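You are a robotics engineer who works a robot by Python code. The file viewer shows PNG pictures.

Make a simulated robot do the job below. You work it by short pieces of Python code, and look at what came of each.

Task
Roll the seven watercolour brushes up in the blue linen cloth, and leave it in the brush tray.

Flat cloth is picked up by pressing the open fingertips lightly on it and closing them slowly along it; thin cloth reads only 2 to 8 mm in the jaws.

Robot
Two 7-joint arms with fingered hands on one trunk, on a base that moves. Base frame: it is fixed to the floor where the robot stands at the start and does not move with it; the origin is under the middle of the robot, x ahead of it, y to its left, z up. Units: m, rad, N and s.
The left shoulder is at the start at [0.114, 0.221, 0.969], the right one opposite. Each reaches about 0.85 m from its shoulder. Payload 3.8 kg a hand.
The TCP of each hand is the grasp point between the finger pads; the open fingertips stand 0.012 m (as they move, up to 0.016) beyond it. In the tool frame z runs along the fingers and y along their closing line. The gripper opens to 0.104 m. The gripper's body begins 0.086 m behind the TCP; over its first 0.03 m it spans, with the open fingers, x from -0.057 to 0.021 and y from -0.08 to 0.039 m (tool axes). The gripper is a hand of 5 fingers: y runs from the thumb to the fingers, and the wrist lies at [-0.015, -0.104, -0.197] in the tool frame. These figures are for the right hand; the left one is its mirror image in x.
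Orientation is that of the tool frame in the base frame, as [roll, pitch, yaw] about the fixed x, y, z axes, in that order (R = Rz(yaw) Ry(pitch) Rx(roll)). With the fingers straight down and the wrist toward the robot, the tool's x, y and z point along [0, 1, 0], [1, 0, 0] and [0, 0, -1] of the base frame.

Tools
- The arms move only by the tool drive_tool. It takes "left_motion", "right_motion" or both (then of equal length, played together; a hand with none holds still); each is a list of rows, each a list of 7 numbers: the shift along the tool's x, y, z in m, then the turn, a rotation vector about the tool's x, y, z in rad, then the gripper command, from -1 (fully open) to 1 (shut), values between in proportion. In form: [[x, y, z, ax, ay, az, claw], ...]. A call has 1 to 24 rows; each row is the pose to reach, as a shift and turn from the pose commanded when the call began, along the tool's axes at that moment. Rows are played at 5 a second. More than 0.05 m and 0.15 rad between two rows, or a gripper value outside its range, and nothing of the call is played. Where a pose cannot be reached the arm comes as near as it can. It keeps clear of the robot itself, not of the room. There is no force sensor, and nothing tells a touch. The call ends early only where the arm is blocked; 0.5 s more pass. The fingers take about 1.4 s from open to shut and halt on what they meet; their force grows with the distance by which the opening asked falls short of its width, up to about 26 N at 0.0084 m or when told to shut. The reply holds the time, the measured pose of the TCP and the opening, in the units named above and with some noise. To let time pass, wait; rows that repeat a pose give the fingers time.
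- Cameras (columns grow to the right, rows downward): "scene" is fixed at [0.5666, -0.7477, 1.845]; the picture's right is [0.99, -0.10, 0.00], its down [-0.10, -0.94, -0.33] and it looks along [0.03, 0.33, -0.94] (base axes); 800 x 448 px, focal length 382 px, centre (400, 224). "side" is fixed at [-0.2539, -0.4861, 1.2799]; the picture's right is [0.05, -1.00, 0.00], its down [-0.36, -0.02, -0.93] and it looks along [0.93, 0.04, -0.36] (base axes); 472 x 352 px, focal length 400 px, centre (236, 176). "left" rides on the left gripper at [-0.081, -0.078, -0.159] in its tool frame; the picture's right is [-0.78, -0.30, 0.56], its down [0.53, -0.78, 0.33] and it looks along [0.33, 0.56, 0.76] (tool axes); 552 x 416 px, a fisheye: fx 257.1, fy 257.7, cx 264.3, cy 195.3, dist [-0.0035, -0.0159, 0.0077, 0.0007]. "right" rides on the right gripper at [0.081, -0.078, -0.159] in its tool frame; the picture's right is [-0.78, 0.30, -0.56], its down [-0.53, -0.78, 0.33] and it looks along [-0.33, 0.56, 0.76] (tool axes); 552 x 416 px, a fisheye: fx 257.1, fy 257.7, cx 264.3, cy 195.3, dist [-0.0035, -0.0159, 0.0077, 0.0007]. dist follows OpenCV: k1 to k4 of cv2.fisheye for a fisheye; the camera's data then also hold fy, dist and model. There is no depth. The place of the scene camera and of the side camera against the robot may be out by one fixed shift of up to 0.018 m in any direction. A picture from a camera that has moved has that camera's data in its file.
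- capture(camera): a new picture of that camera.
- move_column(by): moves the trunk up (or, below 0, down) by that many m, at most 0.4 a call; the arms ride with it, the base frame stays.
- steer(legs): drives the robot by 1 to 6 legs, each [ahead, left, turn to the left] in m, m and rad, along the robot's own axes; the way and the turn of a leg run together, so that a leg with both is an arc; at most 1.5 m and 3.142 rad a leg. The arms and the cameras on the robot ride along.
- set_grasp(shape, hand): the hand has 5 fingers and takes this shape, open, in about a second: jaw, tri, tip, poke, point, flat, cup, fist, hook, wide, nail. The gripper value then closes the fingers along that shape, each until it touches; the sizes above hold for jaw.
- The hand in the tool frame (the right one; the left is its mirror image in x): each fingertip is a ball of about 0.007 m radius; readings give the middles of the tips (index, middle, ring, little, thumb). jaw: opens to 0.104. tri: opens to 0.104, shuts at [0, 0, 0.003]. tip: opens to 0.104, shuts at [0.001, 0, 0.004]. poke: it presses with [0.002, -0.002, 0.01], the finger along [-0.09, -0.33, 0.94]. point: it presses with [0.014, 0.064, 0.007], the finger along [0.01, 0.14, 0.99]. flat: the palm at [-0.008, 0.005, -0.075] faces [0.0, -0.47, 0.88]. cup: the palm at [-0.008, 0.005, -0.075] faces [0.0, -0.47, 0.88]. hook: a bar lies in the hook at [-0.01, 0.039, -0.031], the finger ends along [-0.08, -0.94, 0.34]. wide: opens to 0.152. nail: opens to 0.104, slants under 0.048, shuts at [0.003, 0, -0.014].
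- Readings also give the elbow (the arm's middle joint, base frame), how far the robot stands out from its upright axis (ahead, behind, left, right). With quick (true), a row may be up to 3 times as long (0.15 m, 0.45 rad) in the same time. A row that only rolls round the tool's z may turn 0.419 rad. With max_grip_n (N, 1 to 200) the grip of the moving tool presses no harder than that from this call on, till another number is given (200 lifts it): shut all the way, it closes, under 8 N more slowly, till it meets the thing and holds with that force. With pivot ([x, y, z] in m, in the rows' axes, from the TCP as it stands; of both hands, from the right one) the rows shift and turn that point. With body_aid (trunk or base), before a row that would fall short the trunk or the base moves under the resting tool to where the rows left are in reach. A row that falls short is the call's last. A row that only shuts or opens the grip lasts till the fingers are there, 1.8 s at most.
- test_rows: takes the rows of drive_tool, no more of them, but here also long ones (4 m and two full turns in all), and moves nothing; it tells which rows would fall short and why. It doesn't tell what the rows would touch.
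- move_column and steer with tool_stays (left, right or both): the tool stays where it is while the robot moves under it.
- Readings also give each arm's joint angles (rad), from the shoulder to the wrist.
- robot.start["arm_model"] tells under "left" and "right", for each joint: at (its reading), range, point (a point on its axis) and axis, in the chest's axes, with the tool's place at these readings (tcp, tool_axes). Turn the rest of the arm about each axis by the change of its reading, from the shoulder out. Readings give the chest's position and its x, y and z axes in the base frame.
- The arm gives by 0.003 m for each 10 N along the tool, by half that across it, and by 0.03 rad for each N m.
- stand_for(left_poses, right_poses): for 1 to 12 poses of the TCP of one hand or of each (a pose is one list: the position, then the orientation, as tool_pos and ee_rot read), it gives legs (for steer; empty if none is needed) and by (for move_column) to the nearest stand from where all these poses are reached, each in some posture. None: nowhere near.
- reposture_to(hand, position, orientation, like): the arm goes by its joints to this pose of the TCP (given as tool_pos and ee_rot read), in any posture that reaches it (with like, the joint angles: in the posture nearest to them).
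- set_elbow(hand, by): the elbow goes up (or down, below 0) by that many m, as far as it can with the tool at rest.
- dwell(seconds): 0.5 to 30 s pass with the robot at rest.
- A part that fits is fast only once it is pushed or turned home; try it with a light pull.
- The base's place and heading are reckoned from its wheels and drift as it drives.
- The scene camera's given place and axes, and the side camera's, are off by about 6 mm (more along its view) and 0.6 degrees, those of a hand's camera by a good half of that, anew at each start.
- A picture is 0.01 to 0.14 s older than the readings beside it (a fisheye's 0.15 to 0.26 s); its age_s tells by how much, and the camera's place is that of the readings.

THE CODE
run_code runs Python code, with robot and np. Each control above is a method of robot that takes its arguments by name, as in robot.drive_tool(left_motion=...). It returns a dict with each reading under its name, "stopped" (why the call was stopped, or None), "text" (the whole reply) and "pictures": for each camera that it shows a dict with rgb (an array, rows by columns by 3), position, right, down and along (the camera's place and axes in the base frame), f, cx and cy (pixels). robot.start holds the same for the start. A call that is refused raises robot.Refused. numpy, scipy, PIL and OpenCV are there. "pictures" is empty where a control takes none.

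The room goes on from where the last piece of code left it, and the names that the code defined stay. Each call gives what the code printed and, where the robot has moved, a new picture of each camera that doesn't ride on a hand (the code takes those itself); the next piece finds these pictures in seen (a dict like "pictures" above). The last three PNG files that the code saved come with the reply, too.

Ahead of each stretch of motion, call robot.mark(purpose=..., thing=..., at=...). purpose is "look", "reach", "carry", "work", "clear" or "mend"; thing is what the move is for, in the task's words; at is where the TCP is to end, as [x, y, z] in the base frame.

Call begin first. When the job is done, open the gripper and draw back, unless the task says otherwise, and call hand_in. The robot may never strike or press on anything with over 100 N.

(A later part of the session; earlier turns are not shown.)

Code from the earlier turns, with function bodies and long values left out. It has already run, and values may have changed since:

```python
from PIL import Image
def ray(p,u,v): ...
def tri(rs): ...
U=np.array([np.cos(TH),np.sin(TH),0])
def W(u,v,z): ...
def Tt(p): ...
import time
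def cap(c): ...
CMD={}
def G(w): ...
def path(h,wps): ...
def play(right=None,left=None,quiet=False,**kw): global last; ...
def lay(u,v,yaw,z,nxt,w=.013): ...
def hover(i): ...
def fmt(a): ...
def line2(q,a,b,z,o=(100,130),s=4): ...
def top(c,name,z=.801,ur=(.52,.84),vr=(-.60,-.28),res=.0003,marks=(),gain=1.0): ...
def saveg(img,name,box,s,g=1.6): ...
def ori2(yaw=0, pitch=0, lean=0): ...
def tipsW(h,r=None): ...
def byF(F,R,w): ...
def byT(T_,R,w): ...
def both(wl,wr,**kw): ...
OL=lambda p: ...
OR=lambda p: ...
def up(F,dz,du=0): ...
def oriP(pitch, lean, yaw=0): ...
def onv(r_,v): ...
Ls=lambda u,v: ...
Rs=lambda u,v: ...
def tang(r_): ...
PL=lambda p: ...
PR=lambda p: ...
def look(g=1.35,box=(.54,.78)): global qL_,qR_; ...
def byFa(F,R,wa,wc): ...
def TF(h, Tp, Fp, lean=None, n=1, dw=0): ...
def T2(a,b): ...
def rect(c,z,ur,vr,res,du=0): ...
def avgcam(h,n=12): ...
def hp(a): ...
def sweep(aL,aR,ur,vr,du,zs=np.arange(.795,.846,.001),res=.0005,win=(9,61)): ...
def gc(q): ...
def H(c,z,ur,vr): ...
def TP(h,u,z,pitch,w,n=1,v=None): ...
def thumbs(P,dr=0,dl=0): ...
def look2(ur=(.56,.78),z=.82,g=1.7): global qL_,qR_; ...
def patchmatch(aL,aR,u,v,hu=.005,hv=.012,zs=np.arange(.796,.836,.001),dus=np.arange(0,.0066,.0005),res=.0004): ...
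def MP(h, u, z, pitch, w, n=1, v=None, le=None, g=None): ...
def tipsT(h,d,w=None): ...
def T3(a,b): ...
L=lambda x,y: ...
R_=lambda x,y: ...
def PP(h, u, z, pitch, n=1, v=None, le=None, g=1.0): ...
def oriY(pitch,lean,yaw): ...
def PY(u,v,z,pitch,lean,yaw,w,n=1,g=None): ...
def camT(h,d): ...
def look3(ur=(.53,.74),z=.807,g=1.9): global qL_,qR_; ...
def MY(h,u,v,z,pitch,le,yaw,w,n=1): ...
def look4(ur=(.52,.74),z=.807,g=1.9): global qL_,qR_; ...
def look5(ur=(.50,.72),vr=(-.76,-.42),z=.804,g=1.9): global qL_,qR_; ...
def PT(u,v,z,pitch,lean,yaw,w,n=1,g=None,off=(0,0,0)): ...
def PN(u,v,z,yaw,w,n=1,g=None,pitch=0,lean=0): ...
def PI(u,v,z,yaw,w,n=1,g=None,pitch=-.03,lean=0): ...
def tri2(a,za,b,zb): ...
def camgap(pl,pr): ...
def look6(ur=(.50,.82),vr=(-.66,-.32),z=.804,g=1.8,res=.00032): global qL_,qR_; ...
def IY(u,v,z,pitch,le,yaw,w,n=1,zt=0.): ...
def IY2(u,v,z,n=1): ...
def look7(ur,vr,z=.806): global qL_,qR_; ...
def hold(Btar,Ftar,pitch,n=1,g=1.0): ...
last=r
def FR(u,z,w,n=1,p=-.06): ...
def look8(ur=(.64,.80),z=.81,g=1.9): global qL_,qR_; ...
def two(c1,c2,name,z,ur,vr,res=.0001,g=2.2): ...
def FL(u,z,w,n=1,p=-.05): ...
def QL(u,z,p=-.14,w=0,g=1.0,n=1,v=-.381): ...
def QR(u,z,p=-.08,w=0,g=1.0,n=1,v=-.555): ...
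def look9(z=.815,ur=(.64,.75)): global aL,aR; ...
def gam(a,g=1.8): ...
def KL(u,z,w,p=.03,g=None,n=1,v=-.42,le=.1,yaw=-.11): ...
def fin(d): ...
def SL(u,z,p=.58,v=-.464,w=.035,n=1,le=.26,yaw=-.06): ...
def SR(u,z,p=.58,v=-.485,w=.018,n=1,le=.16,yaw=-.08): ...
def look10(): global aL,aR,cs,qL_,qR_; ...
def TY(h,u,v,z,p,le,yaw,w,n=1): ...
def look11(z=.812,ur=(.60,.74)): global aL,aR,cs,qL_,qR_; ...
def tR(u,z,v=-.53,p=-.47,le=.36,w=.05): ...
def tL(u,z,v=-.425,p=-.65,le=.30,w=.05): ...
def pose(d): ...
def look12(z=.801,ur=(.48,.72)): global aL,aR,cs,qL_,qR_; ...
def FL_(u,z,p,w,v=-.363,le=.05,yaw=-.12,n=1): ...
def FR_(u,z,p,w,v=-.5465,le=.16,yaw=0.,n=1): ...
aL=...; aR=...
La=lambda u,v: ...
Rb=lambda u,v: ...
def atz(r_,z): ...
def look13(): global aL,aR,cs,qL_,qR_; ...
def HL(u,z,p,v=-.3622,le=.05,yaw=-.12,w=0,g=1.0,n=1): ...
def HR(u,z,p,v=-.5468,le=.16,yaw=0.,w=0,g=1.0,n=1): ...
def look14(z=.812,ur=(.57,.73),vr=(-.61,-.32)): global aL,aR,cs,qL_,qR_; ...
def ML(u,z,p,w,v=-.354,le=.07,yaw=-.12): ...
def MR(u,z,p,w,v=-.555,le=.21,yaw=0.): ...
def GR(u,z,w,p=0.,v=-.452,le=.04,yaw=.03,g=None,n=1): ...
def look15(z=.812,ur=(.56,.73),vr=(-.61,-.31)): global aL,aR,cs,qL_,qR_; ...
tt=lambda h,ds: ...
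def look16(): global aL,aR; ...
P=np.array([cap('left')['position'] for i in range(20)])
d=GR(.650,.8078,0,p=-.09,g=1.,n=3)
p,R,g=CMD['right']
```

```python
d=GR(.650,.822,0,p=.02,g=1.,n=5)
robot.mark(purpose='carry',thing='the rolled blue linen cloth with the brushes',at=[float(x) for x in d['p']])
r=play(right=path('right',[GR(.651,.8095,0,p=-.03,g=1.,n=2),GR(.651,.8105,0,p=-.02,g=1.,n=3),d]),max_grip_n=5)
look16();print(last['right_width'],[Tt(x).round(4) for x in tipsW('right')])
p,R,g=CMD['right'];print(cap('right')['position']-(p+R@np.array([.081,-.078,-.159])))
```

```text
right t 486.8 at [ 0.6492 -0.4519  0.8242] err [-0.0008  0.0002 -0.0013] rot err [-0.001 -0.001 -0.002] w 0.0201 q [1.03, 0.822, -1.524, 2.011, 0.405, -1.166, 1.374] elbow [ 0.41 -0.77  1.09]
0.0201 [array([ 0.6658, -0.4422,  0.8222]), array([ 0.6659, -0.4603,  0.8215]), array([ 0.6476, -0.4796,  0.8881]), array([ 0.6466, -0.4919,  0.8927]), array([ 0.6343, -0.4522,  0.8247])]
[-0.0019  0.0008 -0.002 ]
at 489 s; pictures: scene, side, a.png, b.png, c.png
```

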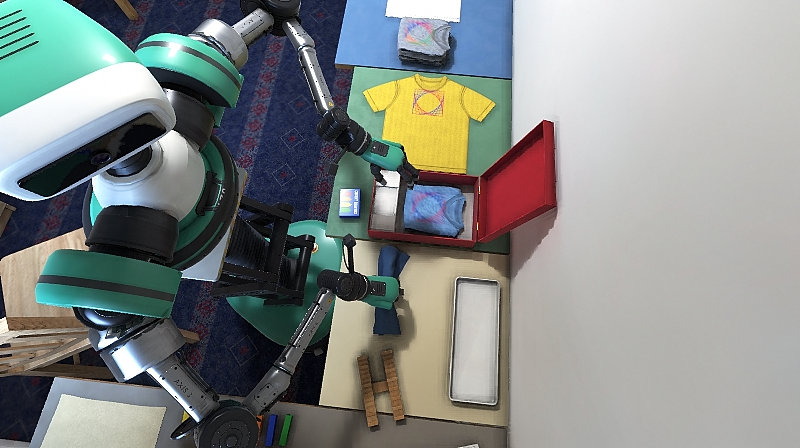

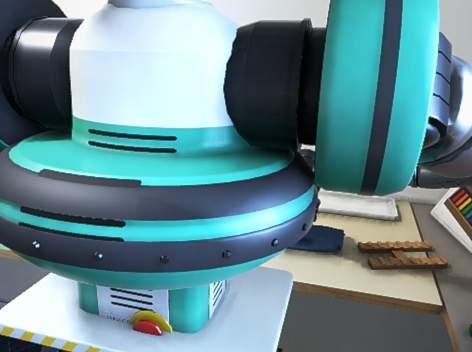

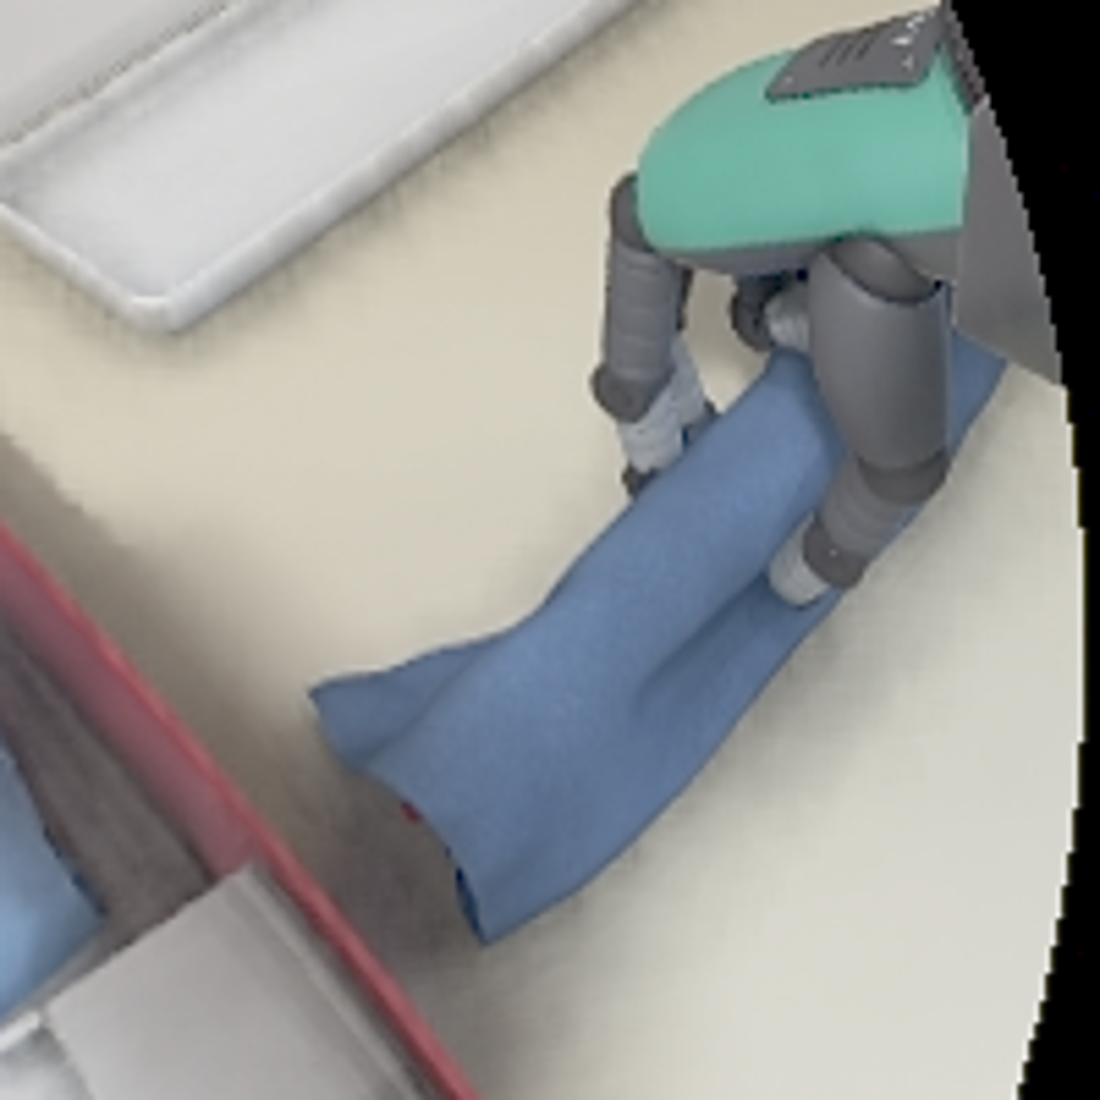

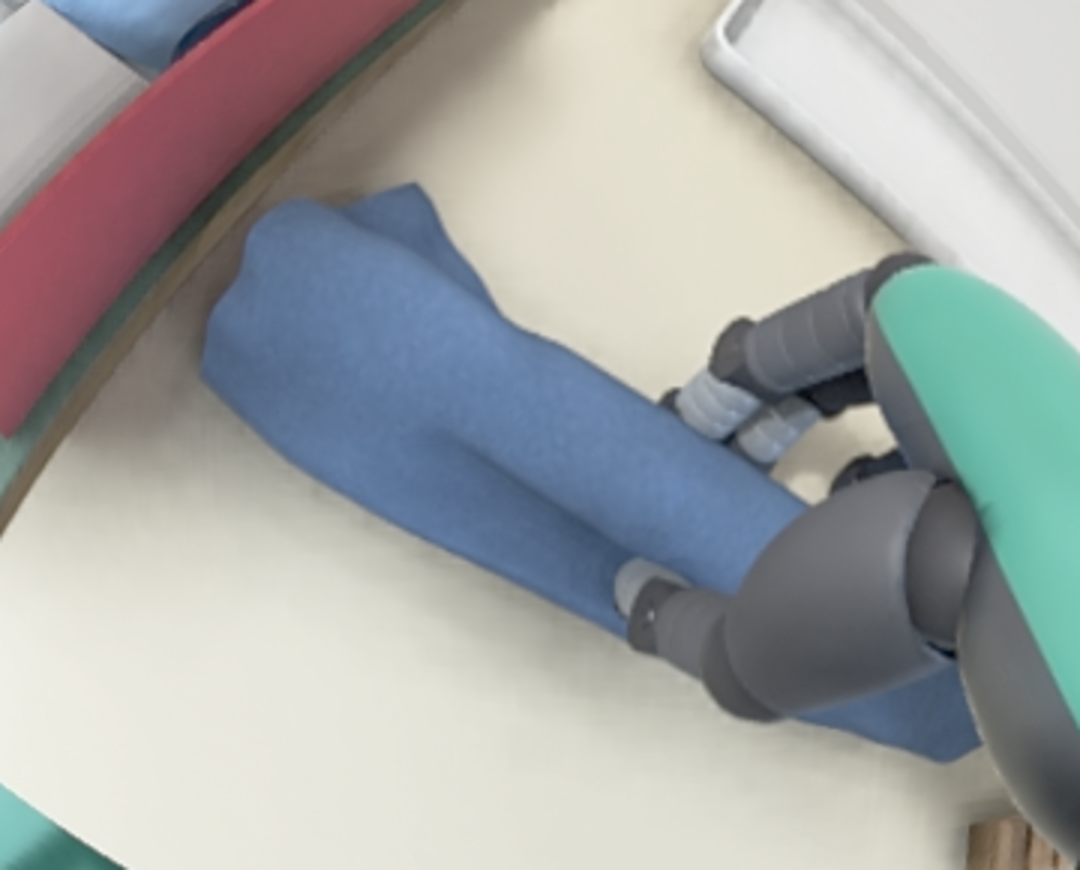

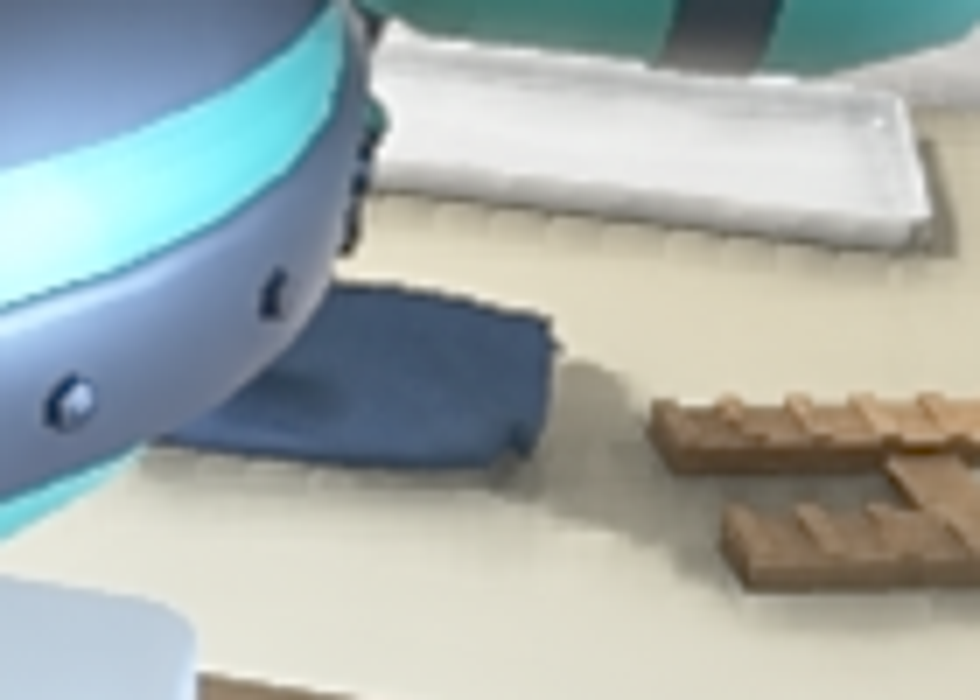

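```python
d=GR(.660,.858,0,p=.04,g=1.,n=8)
robot.mark(purpose='carry',thing='the rolled blue linen cloth with the brushes',at=[float(x) for x in d['p']])
r=play(right=path('right',[d]),max_grip_n=5)
look16();print(last['right_width'],[Tt(x).round(4) for x in tipsW('right')])
```

```text
right t 490.8 at [ 0.6605 -0.453   0.8613] err [ 0.0004 -0.0009 -0.0002] rot err [-0.004 -0.001 -0.001] w 0.0103 q [1.089, 0.833, -1.468, 2.035, 0.527, -1.218, 1.306] elbow [ 0.42 -0.77  1.11]
0.0103 [array([ 0.6718, -0.4426,  0.8577]), array([ 0.6696, -0.4611,  0.8566]), array([ 0.6589, -0.4796,  0.9242]), array([ 0.658 , -0.4918,  0.9288]), array([ 0.6482, -0.4527,  0.8582])]
at 491 s; pictures: scene, side, a.png, b.png, c.png
```

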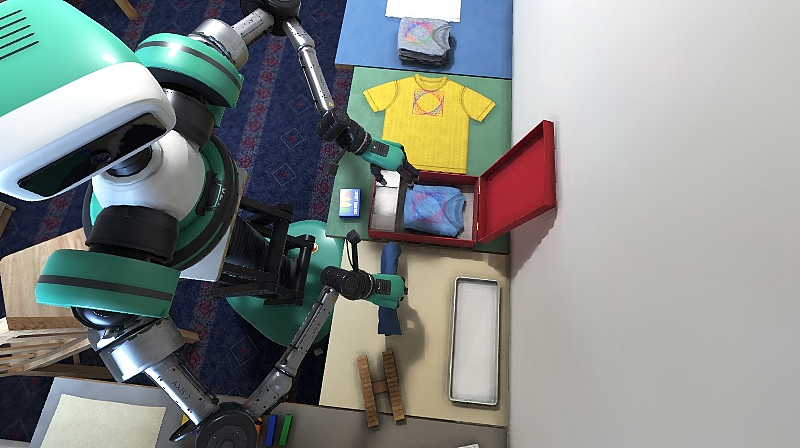

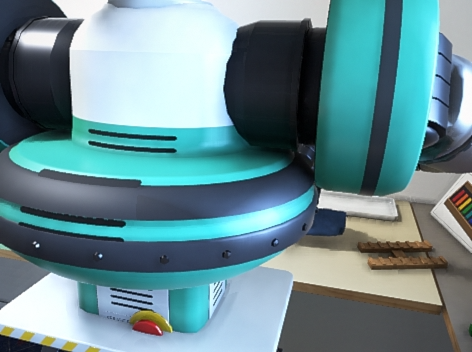

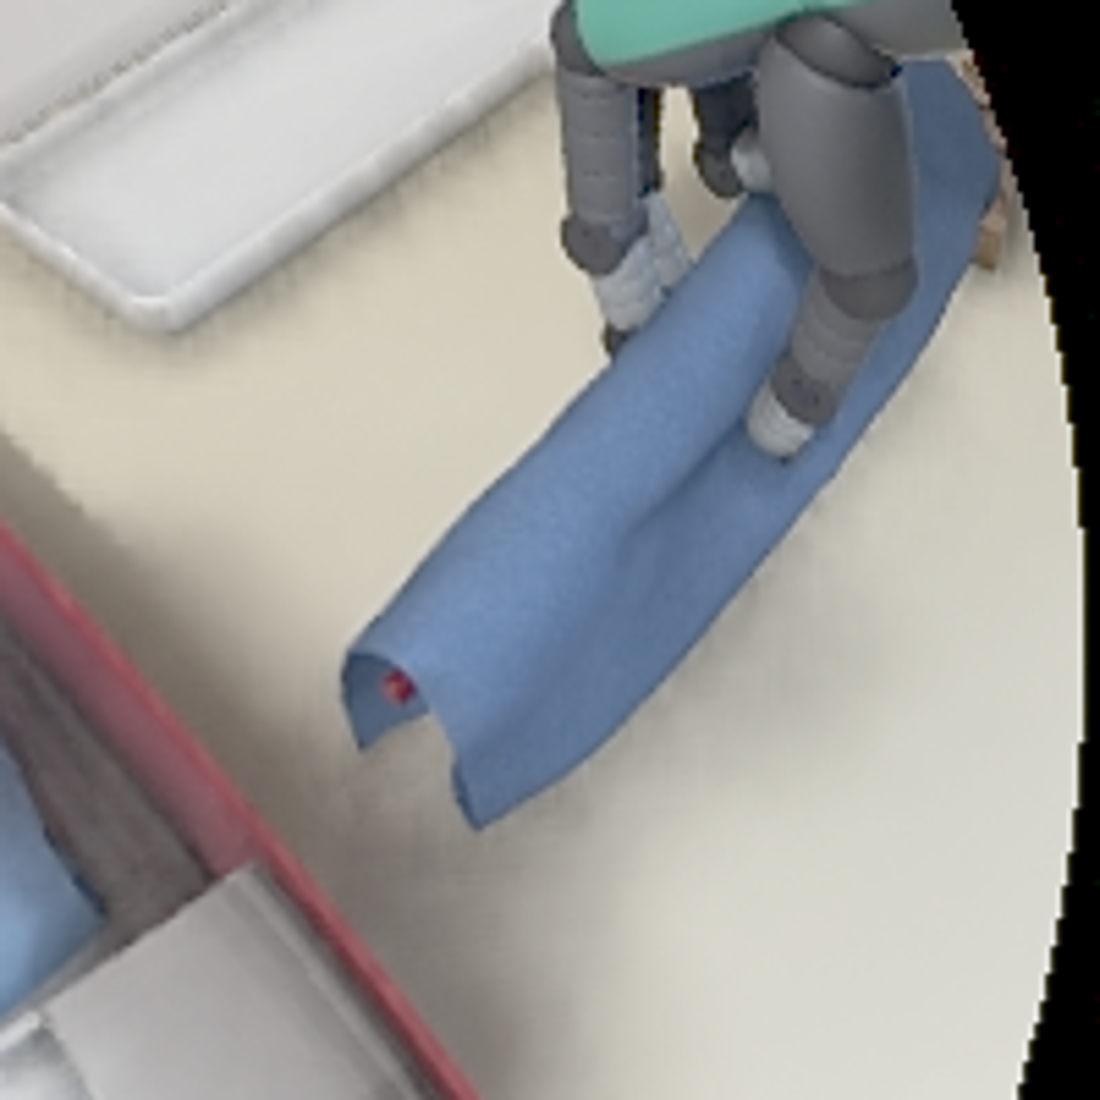

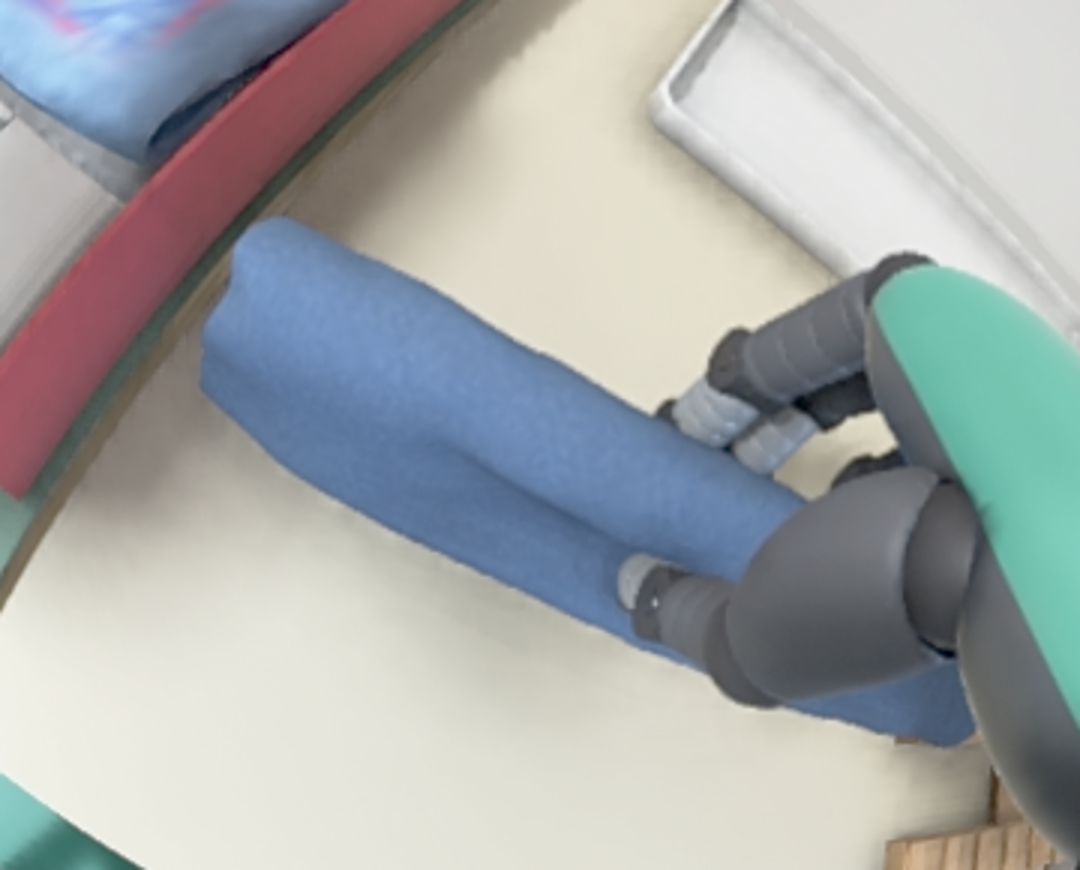

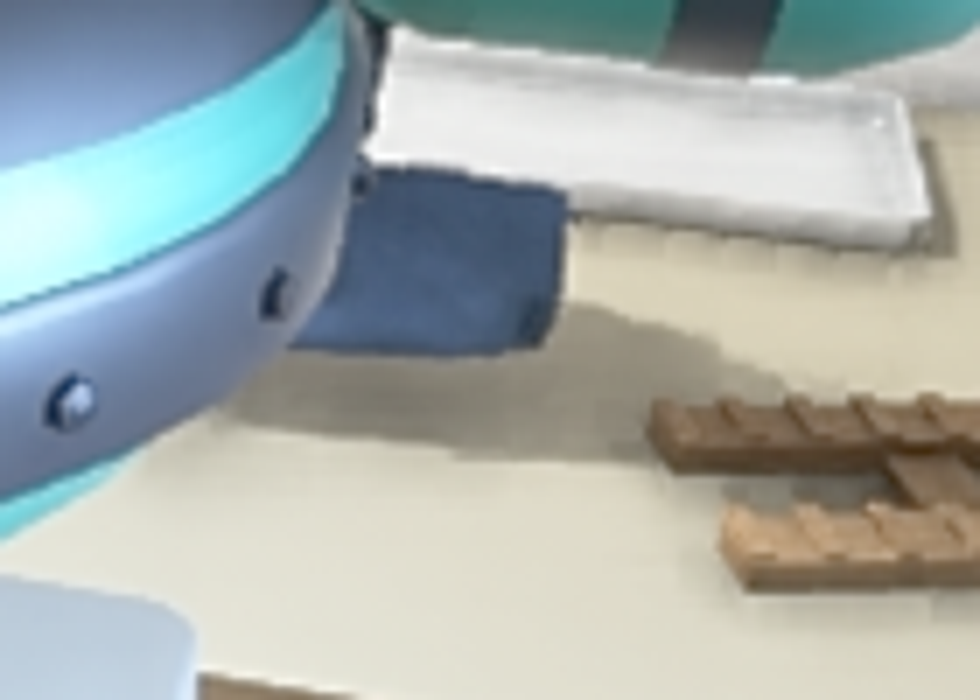

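```python
Image.fromarray(gam(aL['rgb'],2.2)).crop((400,180,460,240)).resize((960,960),Image.BICUBIC).save('a.png')
sc=cap('scene');s=np.mean([cap('scene')['rgb'].astype(float) for _ in range(6)],0).astype(np.uint8);sc=dict(sc);sc['rgb']=s
top(sc,'b.png',z=.812,ur=(.55,1.0),vr=(-.80,-.30),res=.0005,gain=1.5)
top(aL,'c.png',z=.817,ur=(.80,1.0),vr=(-.75,-.35),res=.0004,gain=1.)
```

```text
at 491 s; pictures: a.png, b.png, c.png
```

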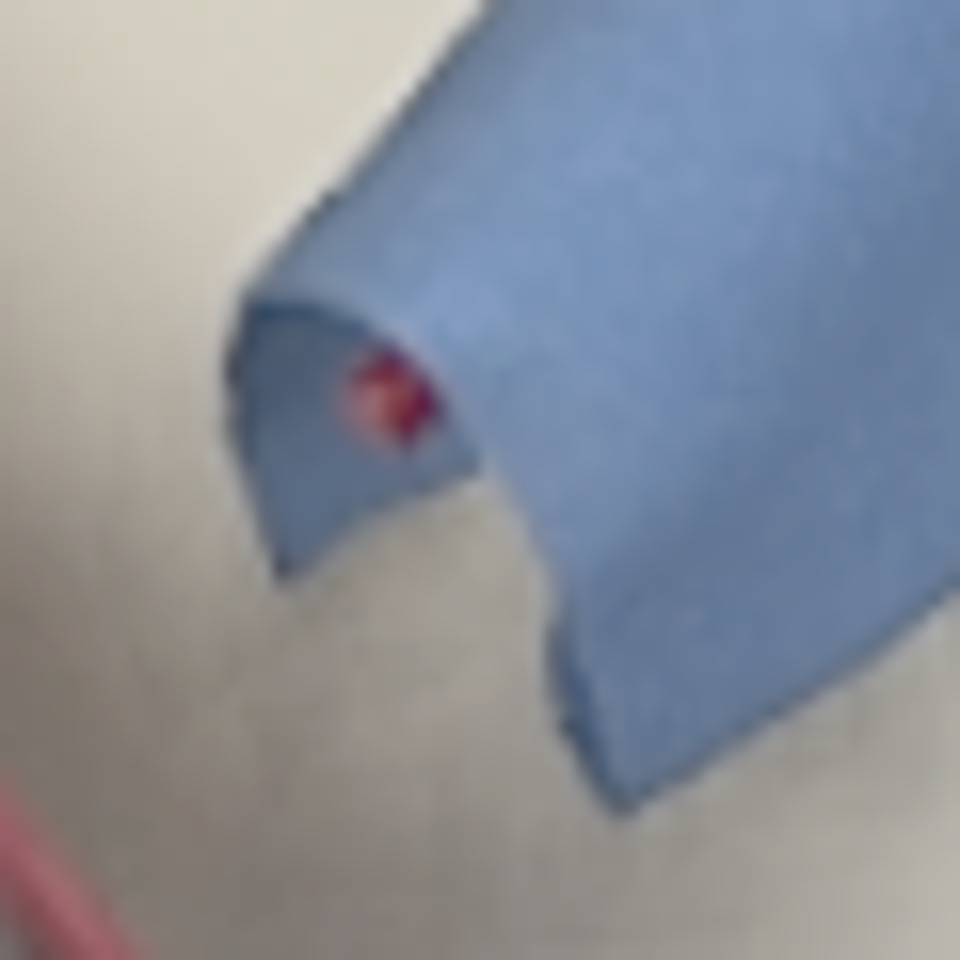

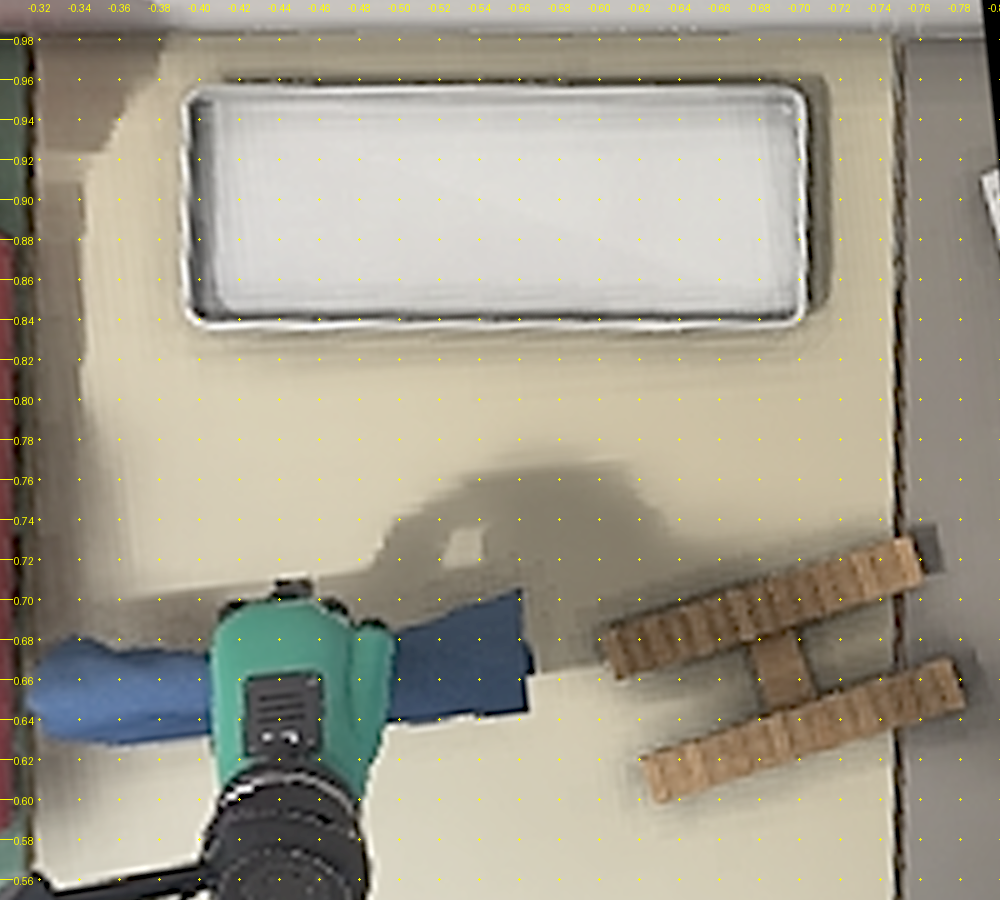

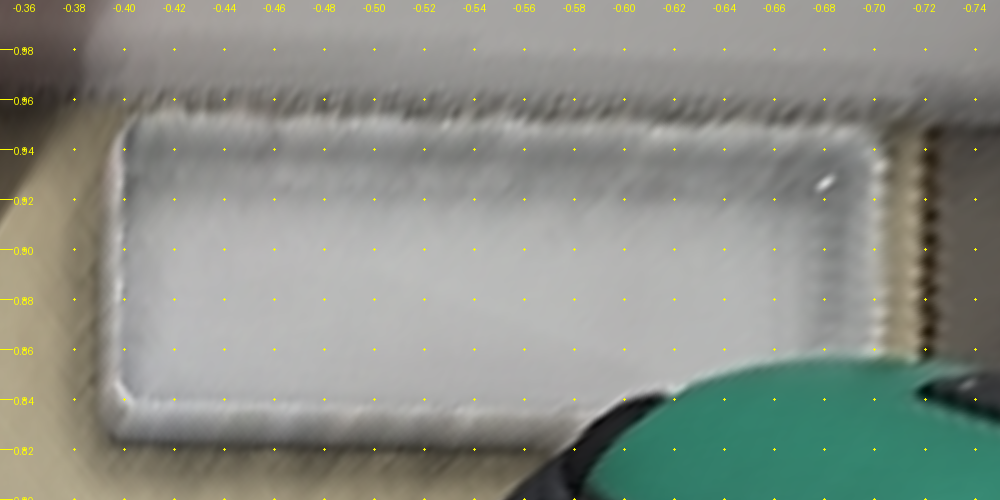

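```python
X,e=tri([ray(aL,438.9,230.5),ray(aR,107.7,198.3)]);print('lobe left',Tt(X),e)
for nm,px in (('tail corner',(417.8,216)),('top front',(415.5,199)),('butt',(424.5,205)),('lobe',(438.9,230.5))):
    print(nm,[onv(ray(aL,*px),v).round(4) for v in (-.335,-.34)])
sd=cap('side')
for nm,px in (('right bottom',(265+545/7,185+345/7)),('mid bottom',(265+400/7,185+355/7)),('right top',(265+565/7,185+195/7))):
    o,dd=ray(sd,*px)
    print(nm,[Tt(o+dd*(u-o@U)/(dd@U)).round(4) for u in (.64,.66,.68)])
tt('right',[GR(.72,.865,0,p=.04,v=-.47,g=1.),GR(.85,.865,0,p=.04,v=-.545,g=1.),GR(.875,.84,0,p=.04,v=-.545,g=1.),GR(.91,.815,0,p=.04,v=-.545,g=1.),GR(.92,.815,0,p=.1,v=-.545,g=1.)])
```

```text
lobe left [ 0.6342 -0.3383  0.846 ] [2.819493709658711e-05, 2.8194937096479226e-05]
tail corner [array([ 0.6687, -0.335 ,  0.8374]), array([ 0.6764, -0.34  ,  0.823 ])]
top front [array([ 0.6687, -0.335 ,  0.8696]), array([ 0.6764, -0.34  ,  0.8571])]
butt [array([ 0.6533, -0.335 ,  0.8751]), array([ 0.6601, -0.34  ,  0.8628])]
lobe [array([ 0.6306, -0.335 ,  0.8547]), array([ 0.6362, -0.34  ,  0.8414])]
right bottom [array([ 0.64  , -0.5611,  0.853 ]), array([ 0.66  , -0.5619,  0.8422]), array([ 0.68  , -0.5628,  0.8313])]
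mid bottom [array([ 0.64  , -0.5181,  0.8434]), array([ 0.66  , -0.5179,  0.8323]), array([ 0.68  , -0.5176,  0.8212])]
right top [array([ 0.64  , -0.5621,  0.9043]), array([ 0.66  , -0.563 ,  0.8948]), array([ 0.68  , -0.5638,  0.8853])]
right hand would fall short: row 5 (row 5: the arm is stretched; short by 0.007 m and 0.035 rad; the last pose is in reach with the trunk moved by -0.1 m; with body_aid the robot looks for a place from which the rows are in reach)
right fingertips at the last pose, as now bent (base frame): [[0.801, -0.716, 0.813], [0.796, -0.734, 0.813], [0.784, -0.751, 0.881], [0.782, -0.763, 0.886], [0.776, -0.721, 0.816]]
at 491 s; pictures: scene, side
```

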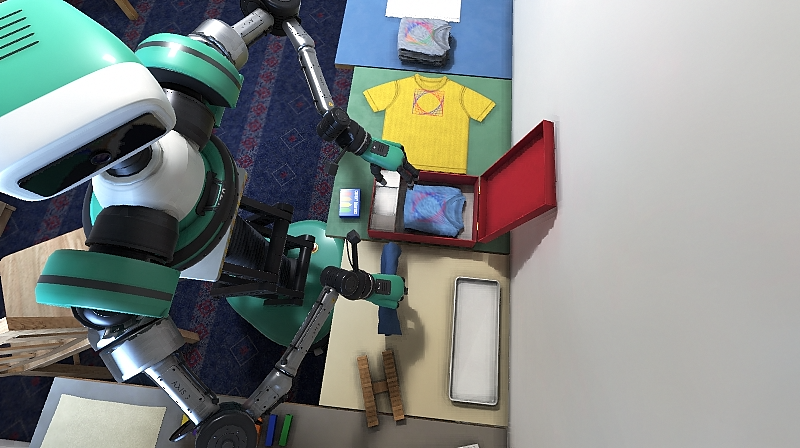

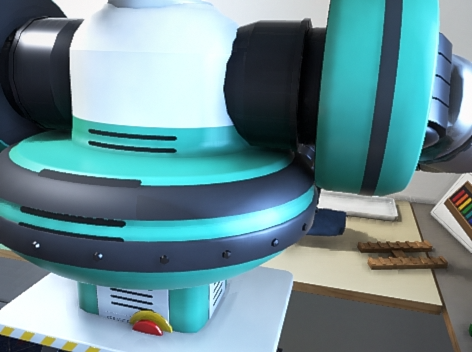

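```python
K=lambda u,v,z,p=.03,yaw=-.03,n=1,g=1.,w=0: GR(u,z,w,p=p,v=v,yaw=yaw,g=g,n=n)
d=K(.868,-.545,.837,n=3)
robot.mark(purpose='carry',thing='the rolled blue linen cloth with the brushes',at=[float(x) for x in d['p']])
r=play(right=path('right',[K(.668,-.452,.860,.04,.025),K(.684,-.454,.862,.04,.02),K(.724,-.466,.863,.04,.0,2),K(.76,-.49,.861,.035,-.015,2),K(.79,-.522,.855,.03,-.03,2),K(.822,-.542,.846,n=2),d]),max_grip_n=5)
def look17():
    global aL,aR,sc
    time.sleep(.4);aL,aR=avgcam('left',6),avgcam('right',6)
    Image.fromarray(gam(aL['rgb'],1.6)).crop((330,20,500,160)).resize((1105,910),Image.BICUBIC).save('a.png')
    Image.fromarray(gam(aR['rgb'],1.6)).crop((40,70,420,380)).resize((1140,930),Image.BICUBIC).save('b.png')
    sc=dict(cap('scene'));sc['rgb']=np.mean([cap('scene')['rgb'].astype(float) for _ in range(6)],0).astype(np.uint8)
    top(sc,'c.png',z=.817,ur=(.78,1.0),vr=(-.76,-.34),res=.0004,gain=1.3)
look17();print(last['right_width'],[Tt(x).round(4) for x in tipsW('right')])
```

```text
right t 494.1 at [ 0.8673 -0.5456  0.8405] err [-0.0008 -0.0004  0.    ] rot err [ 0.002  0.004 -0.005] w 0.0103 q [1.22, 0.531, -1.395, 1.061, 0.911, -0.831, 0.721] elbow [ 0.48 -0.7   1.12]
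0.0103 [array([ 0.8804, -0.5364,  0.8368]), array([ 0.8771, -0.5546,  0.8357]), array([ 0.8646, -0.5725,  0.9032]), array([ 0.8629, -0.5846,  0.9077]), array([ 0.8562, -0.545 ,  0.837 ])]
at 494 s; pictures: scene, side, a.png, b.png, c.png
```

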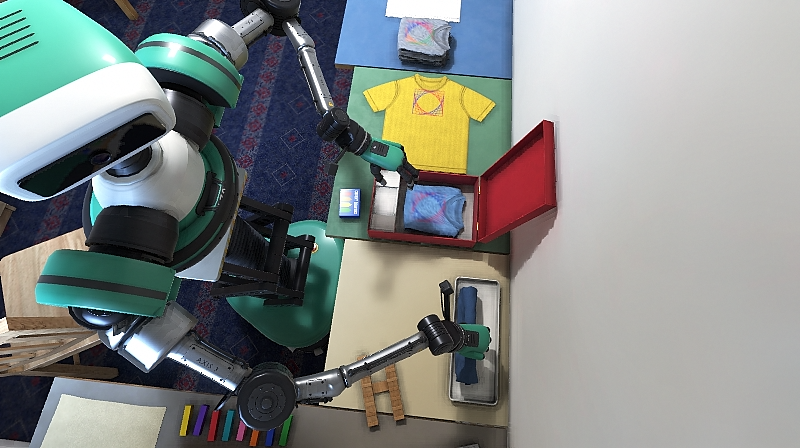

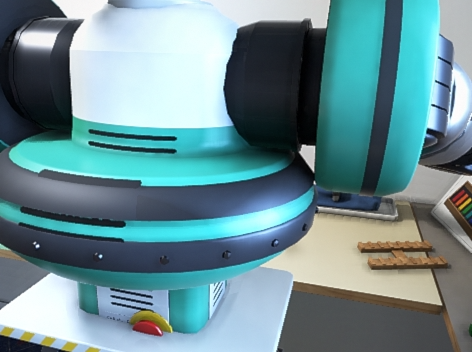

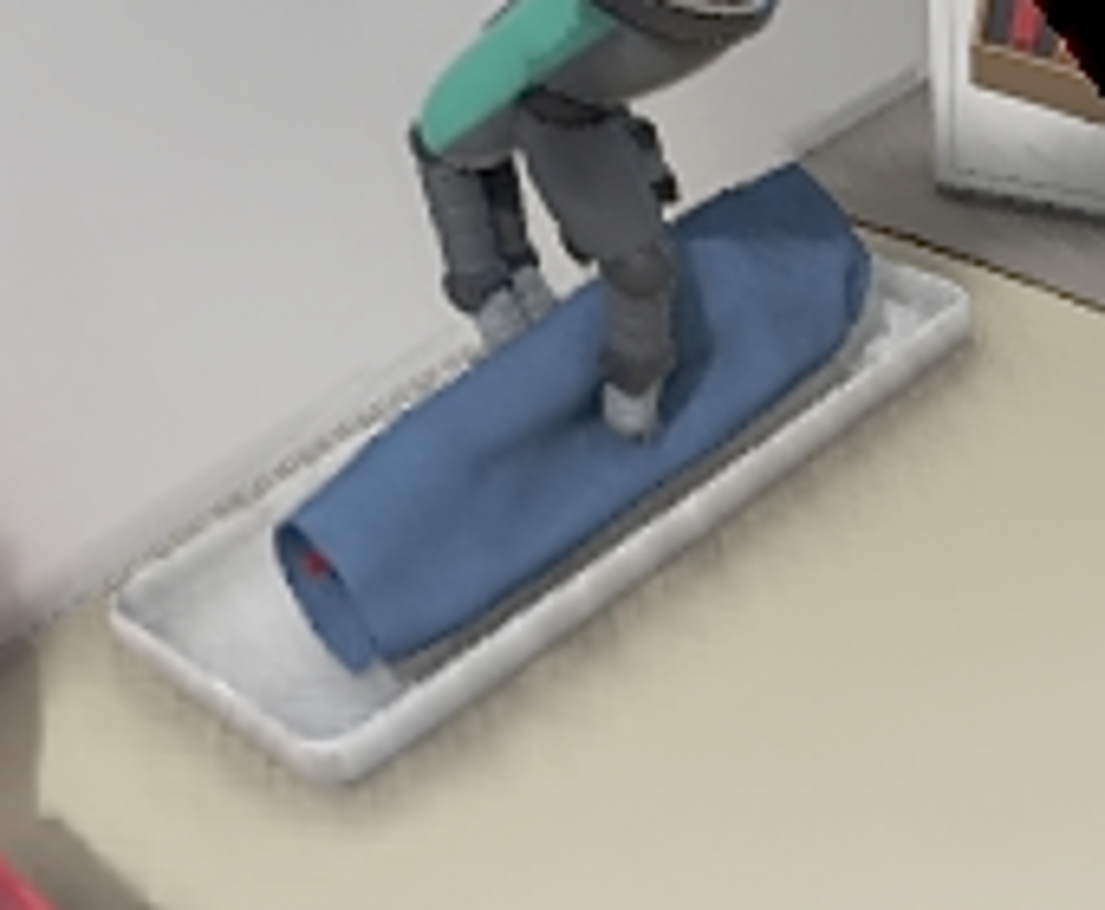

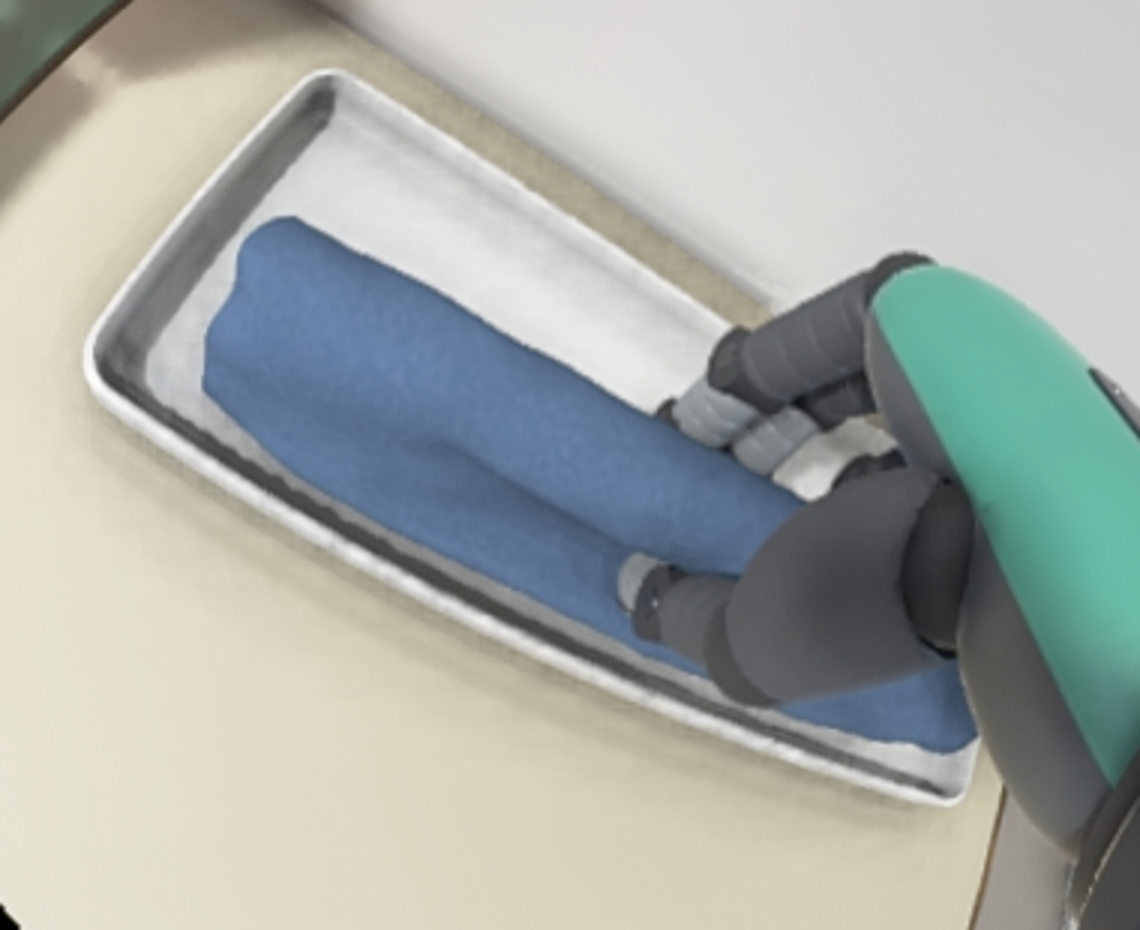

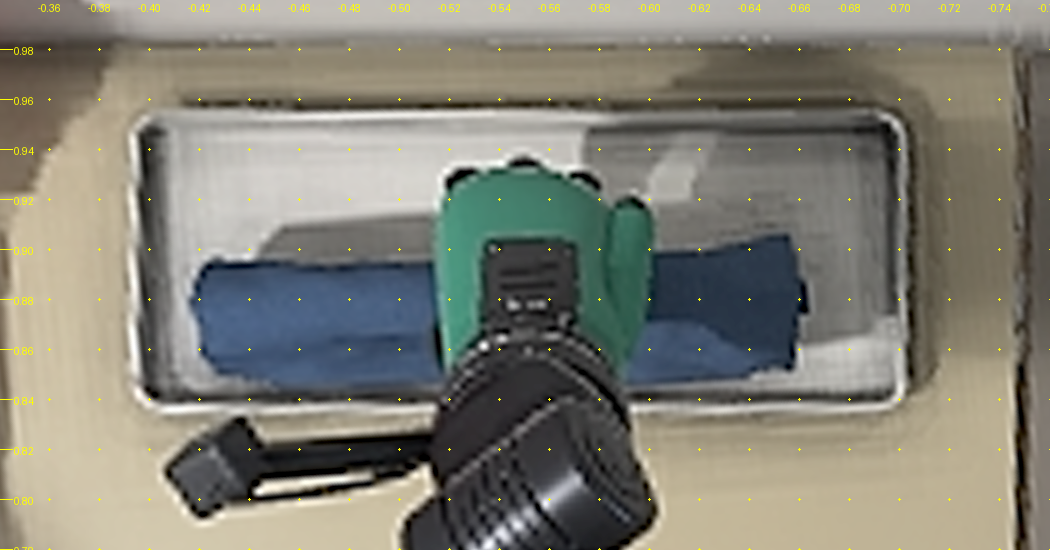

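```python
d=K(.907,-.546,.8155,p=.01,n=4)
robot.mark(purpose='carry',thing='the rolled blue linen cloth with the brushes',at=[float(x) for x in d['p']])
r=play(right=path('right',[K(.874,-.545,.830,n=2),K(.888,-.546,.8215,p=.025,n=3),d]),max_grip_n=5)
look17();print(last['right_width'],[Tt(x).round(4) for x in tipsW('right')])
p,R,g=CMD['right'];print(cap('right')['position']-(p+R@np.array([.081,-.078,-.159])))
```

```text
right t 496.4 at [ 0.907  -0.545   0.8253] err [-0.0001  0.0011  0.0063] rot err [ 0.007 -0.001  0.003] w 0.0104 q [1.23, 0.319, -1.356, 0.67, 0.997, -0.726, 0.52] elbow [ 0.5  -0.64  1.11]
0.0104 [array([ 0.9186, -0.5376,  0.8152]), array([ 0.9161, -0.5556,  0.8144]), array([ 0.9022, -0.5734,  0.8816]), array([ 0.9005, -0.5856,  0.8861]), array([ 0.8955, -0.5462,  0.8171])]
[0.0004 0.002  0.0043]
at 499 s; pictures: scene, side, a.png, b.png, c.png
```

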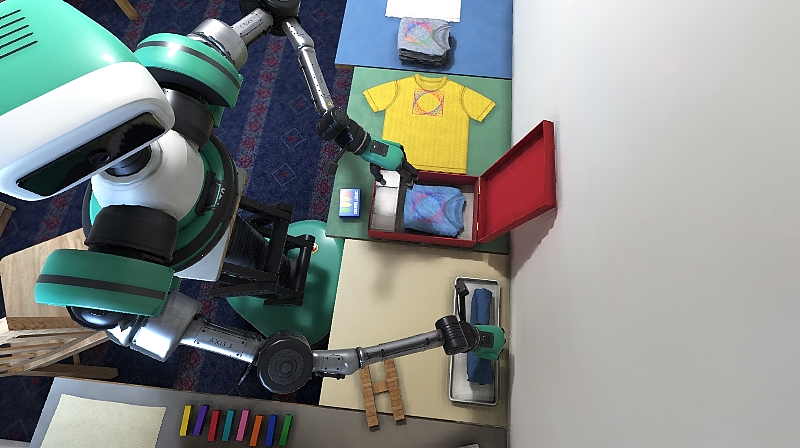

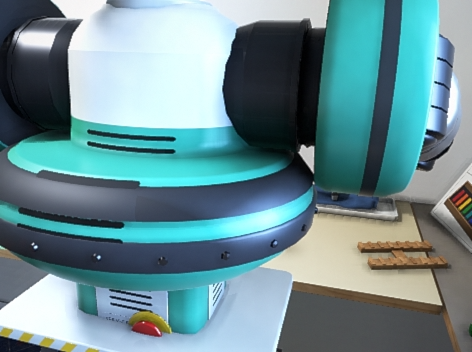

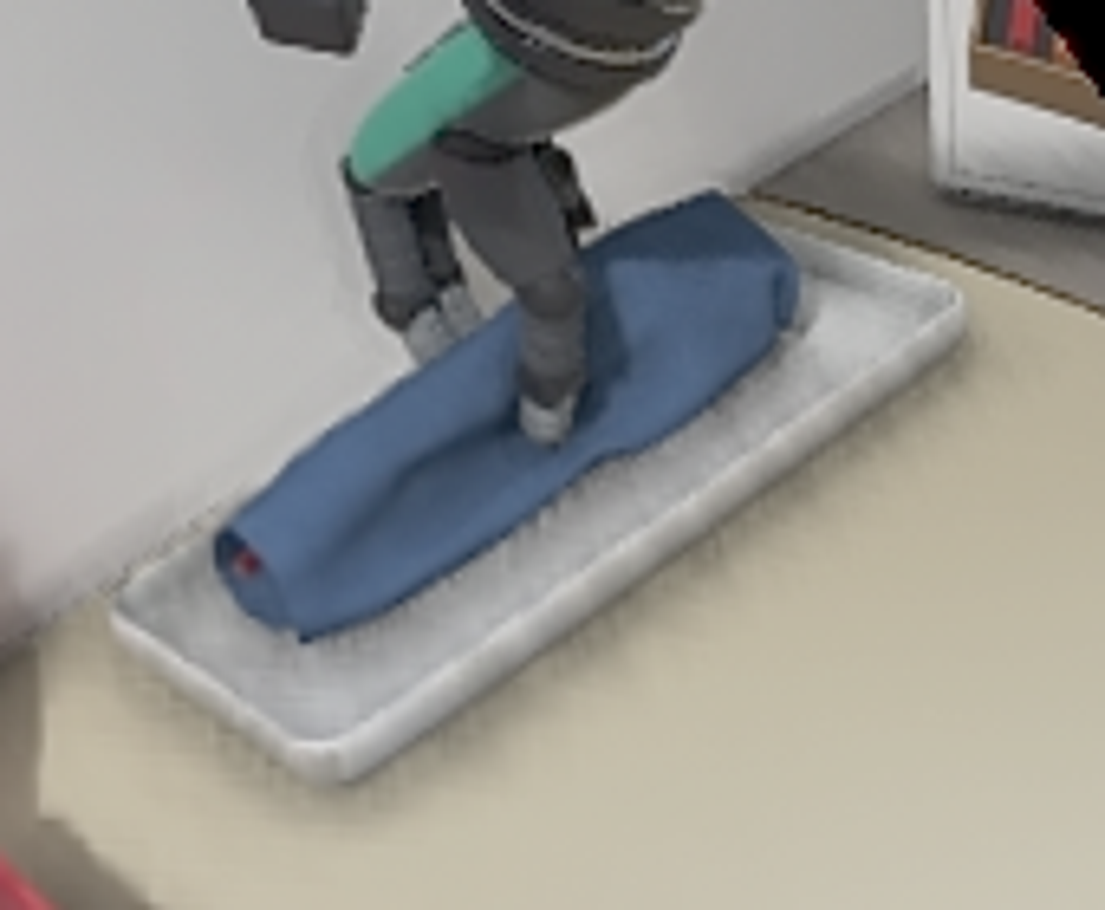

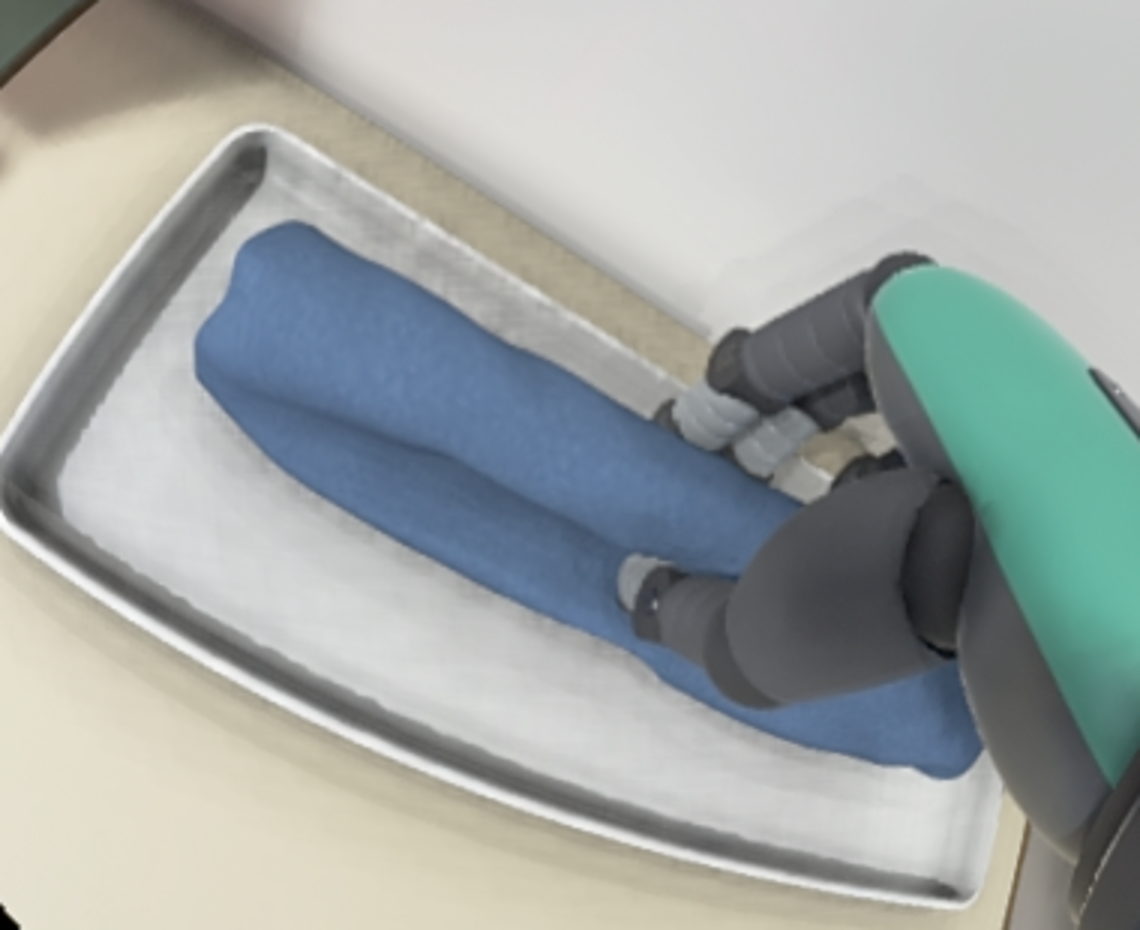

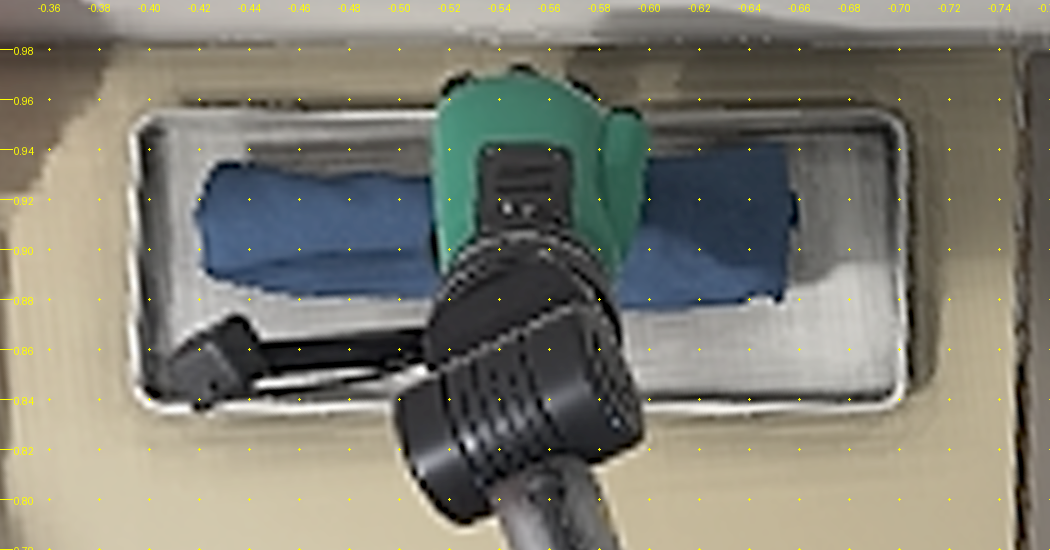

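```python
def KF(uf,zf,w,p,n=1,v=-.546,yaw=-.03):
    R=oriY(p,.04,yaw);return dict(p=W(uf,v,zf)-R@np.array([0,w/2+.007,.0037]),R=R,g=G(w),n=n)
ws=[KF(.917,.8215,.010,.02,1),KF(.919,.822,.024,.03,2),KF(.926,.8215,.046,.02,4)]
for w_ in ws: print(tipsT('right',w_))
robot.mark(purpose='clear',thing='the rolled blue linen cloth in the brush tray',at=[float(x) for x in ws[-1]['p']])
r=play(right=path('right',ws))
look17();print(last['right_width'],[Tt(x).round(4) for x in tipsW('right')])
p,R,g=CMD['right'];print(cap('right')['position']-(p+R@np.array([.081,-.078,-.159])))
```

```text
[[0.9173, -0.5372, 0.8216], [0.9167, -0.5548, 0.8208], [0.893, -0.5453, 0.8227]]
[[0.9193, -0.5372, 0.8221], [0.9187, -0.5548, 0.8213], [0.8811, -0.5449, 0.8238]]
[[0.9263, -0.5372, 0.8216], [0.9257, -0.5548, 0.8208], [0.8661, -0.5442, 0.8234]]
right t 500.7 at [ 0.8953 -0.5446  0.8249] err [-0.0007  0.0006 -0.0009] rot err [ 0.003  0.001 -0.002] w 0.0452 q [1.218, 0.382, -1.365, 0.791, 0.958, -0.757, 0.583] elbow [ 0.49 -0.66  1.11]
0.0452 [array([ 0.9262, -0.5369,  0.8218]), array([ 0.9259, -0.5548,  0.821 ]), array([ 0.8902, -0.5728,  0.88  ]), array([ 0.8885, -0.5832,  0.8864]), array([ 0.8664, -0.5448,  0.8239])]
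[-0.0001  0.0004 -0.0021]
at 501 s; pictures: scene, side, a.png, b.png, c.png
```

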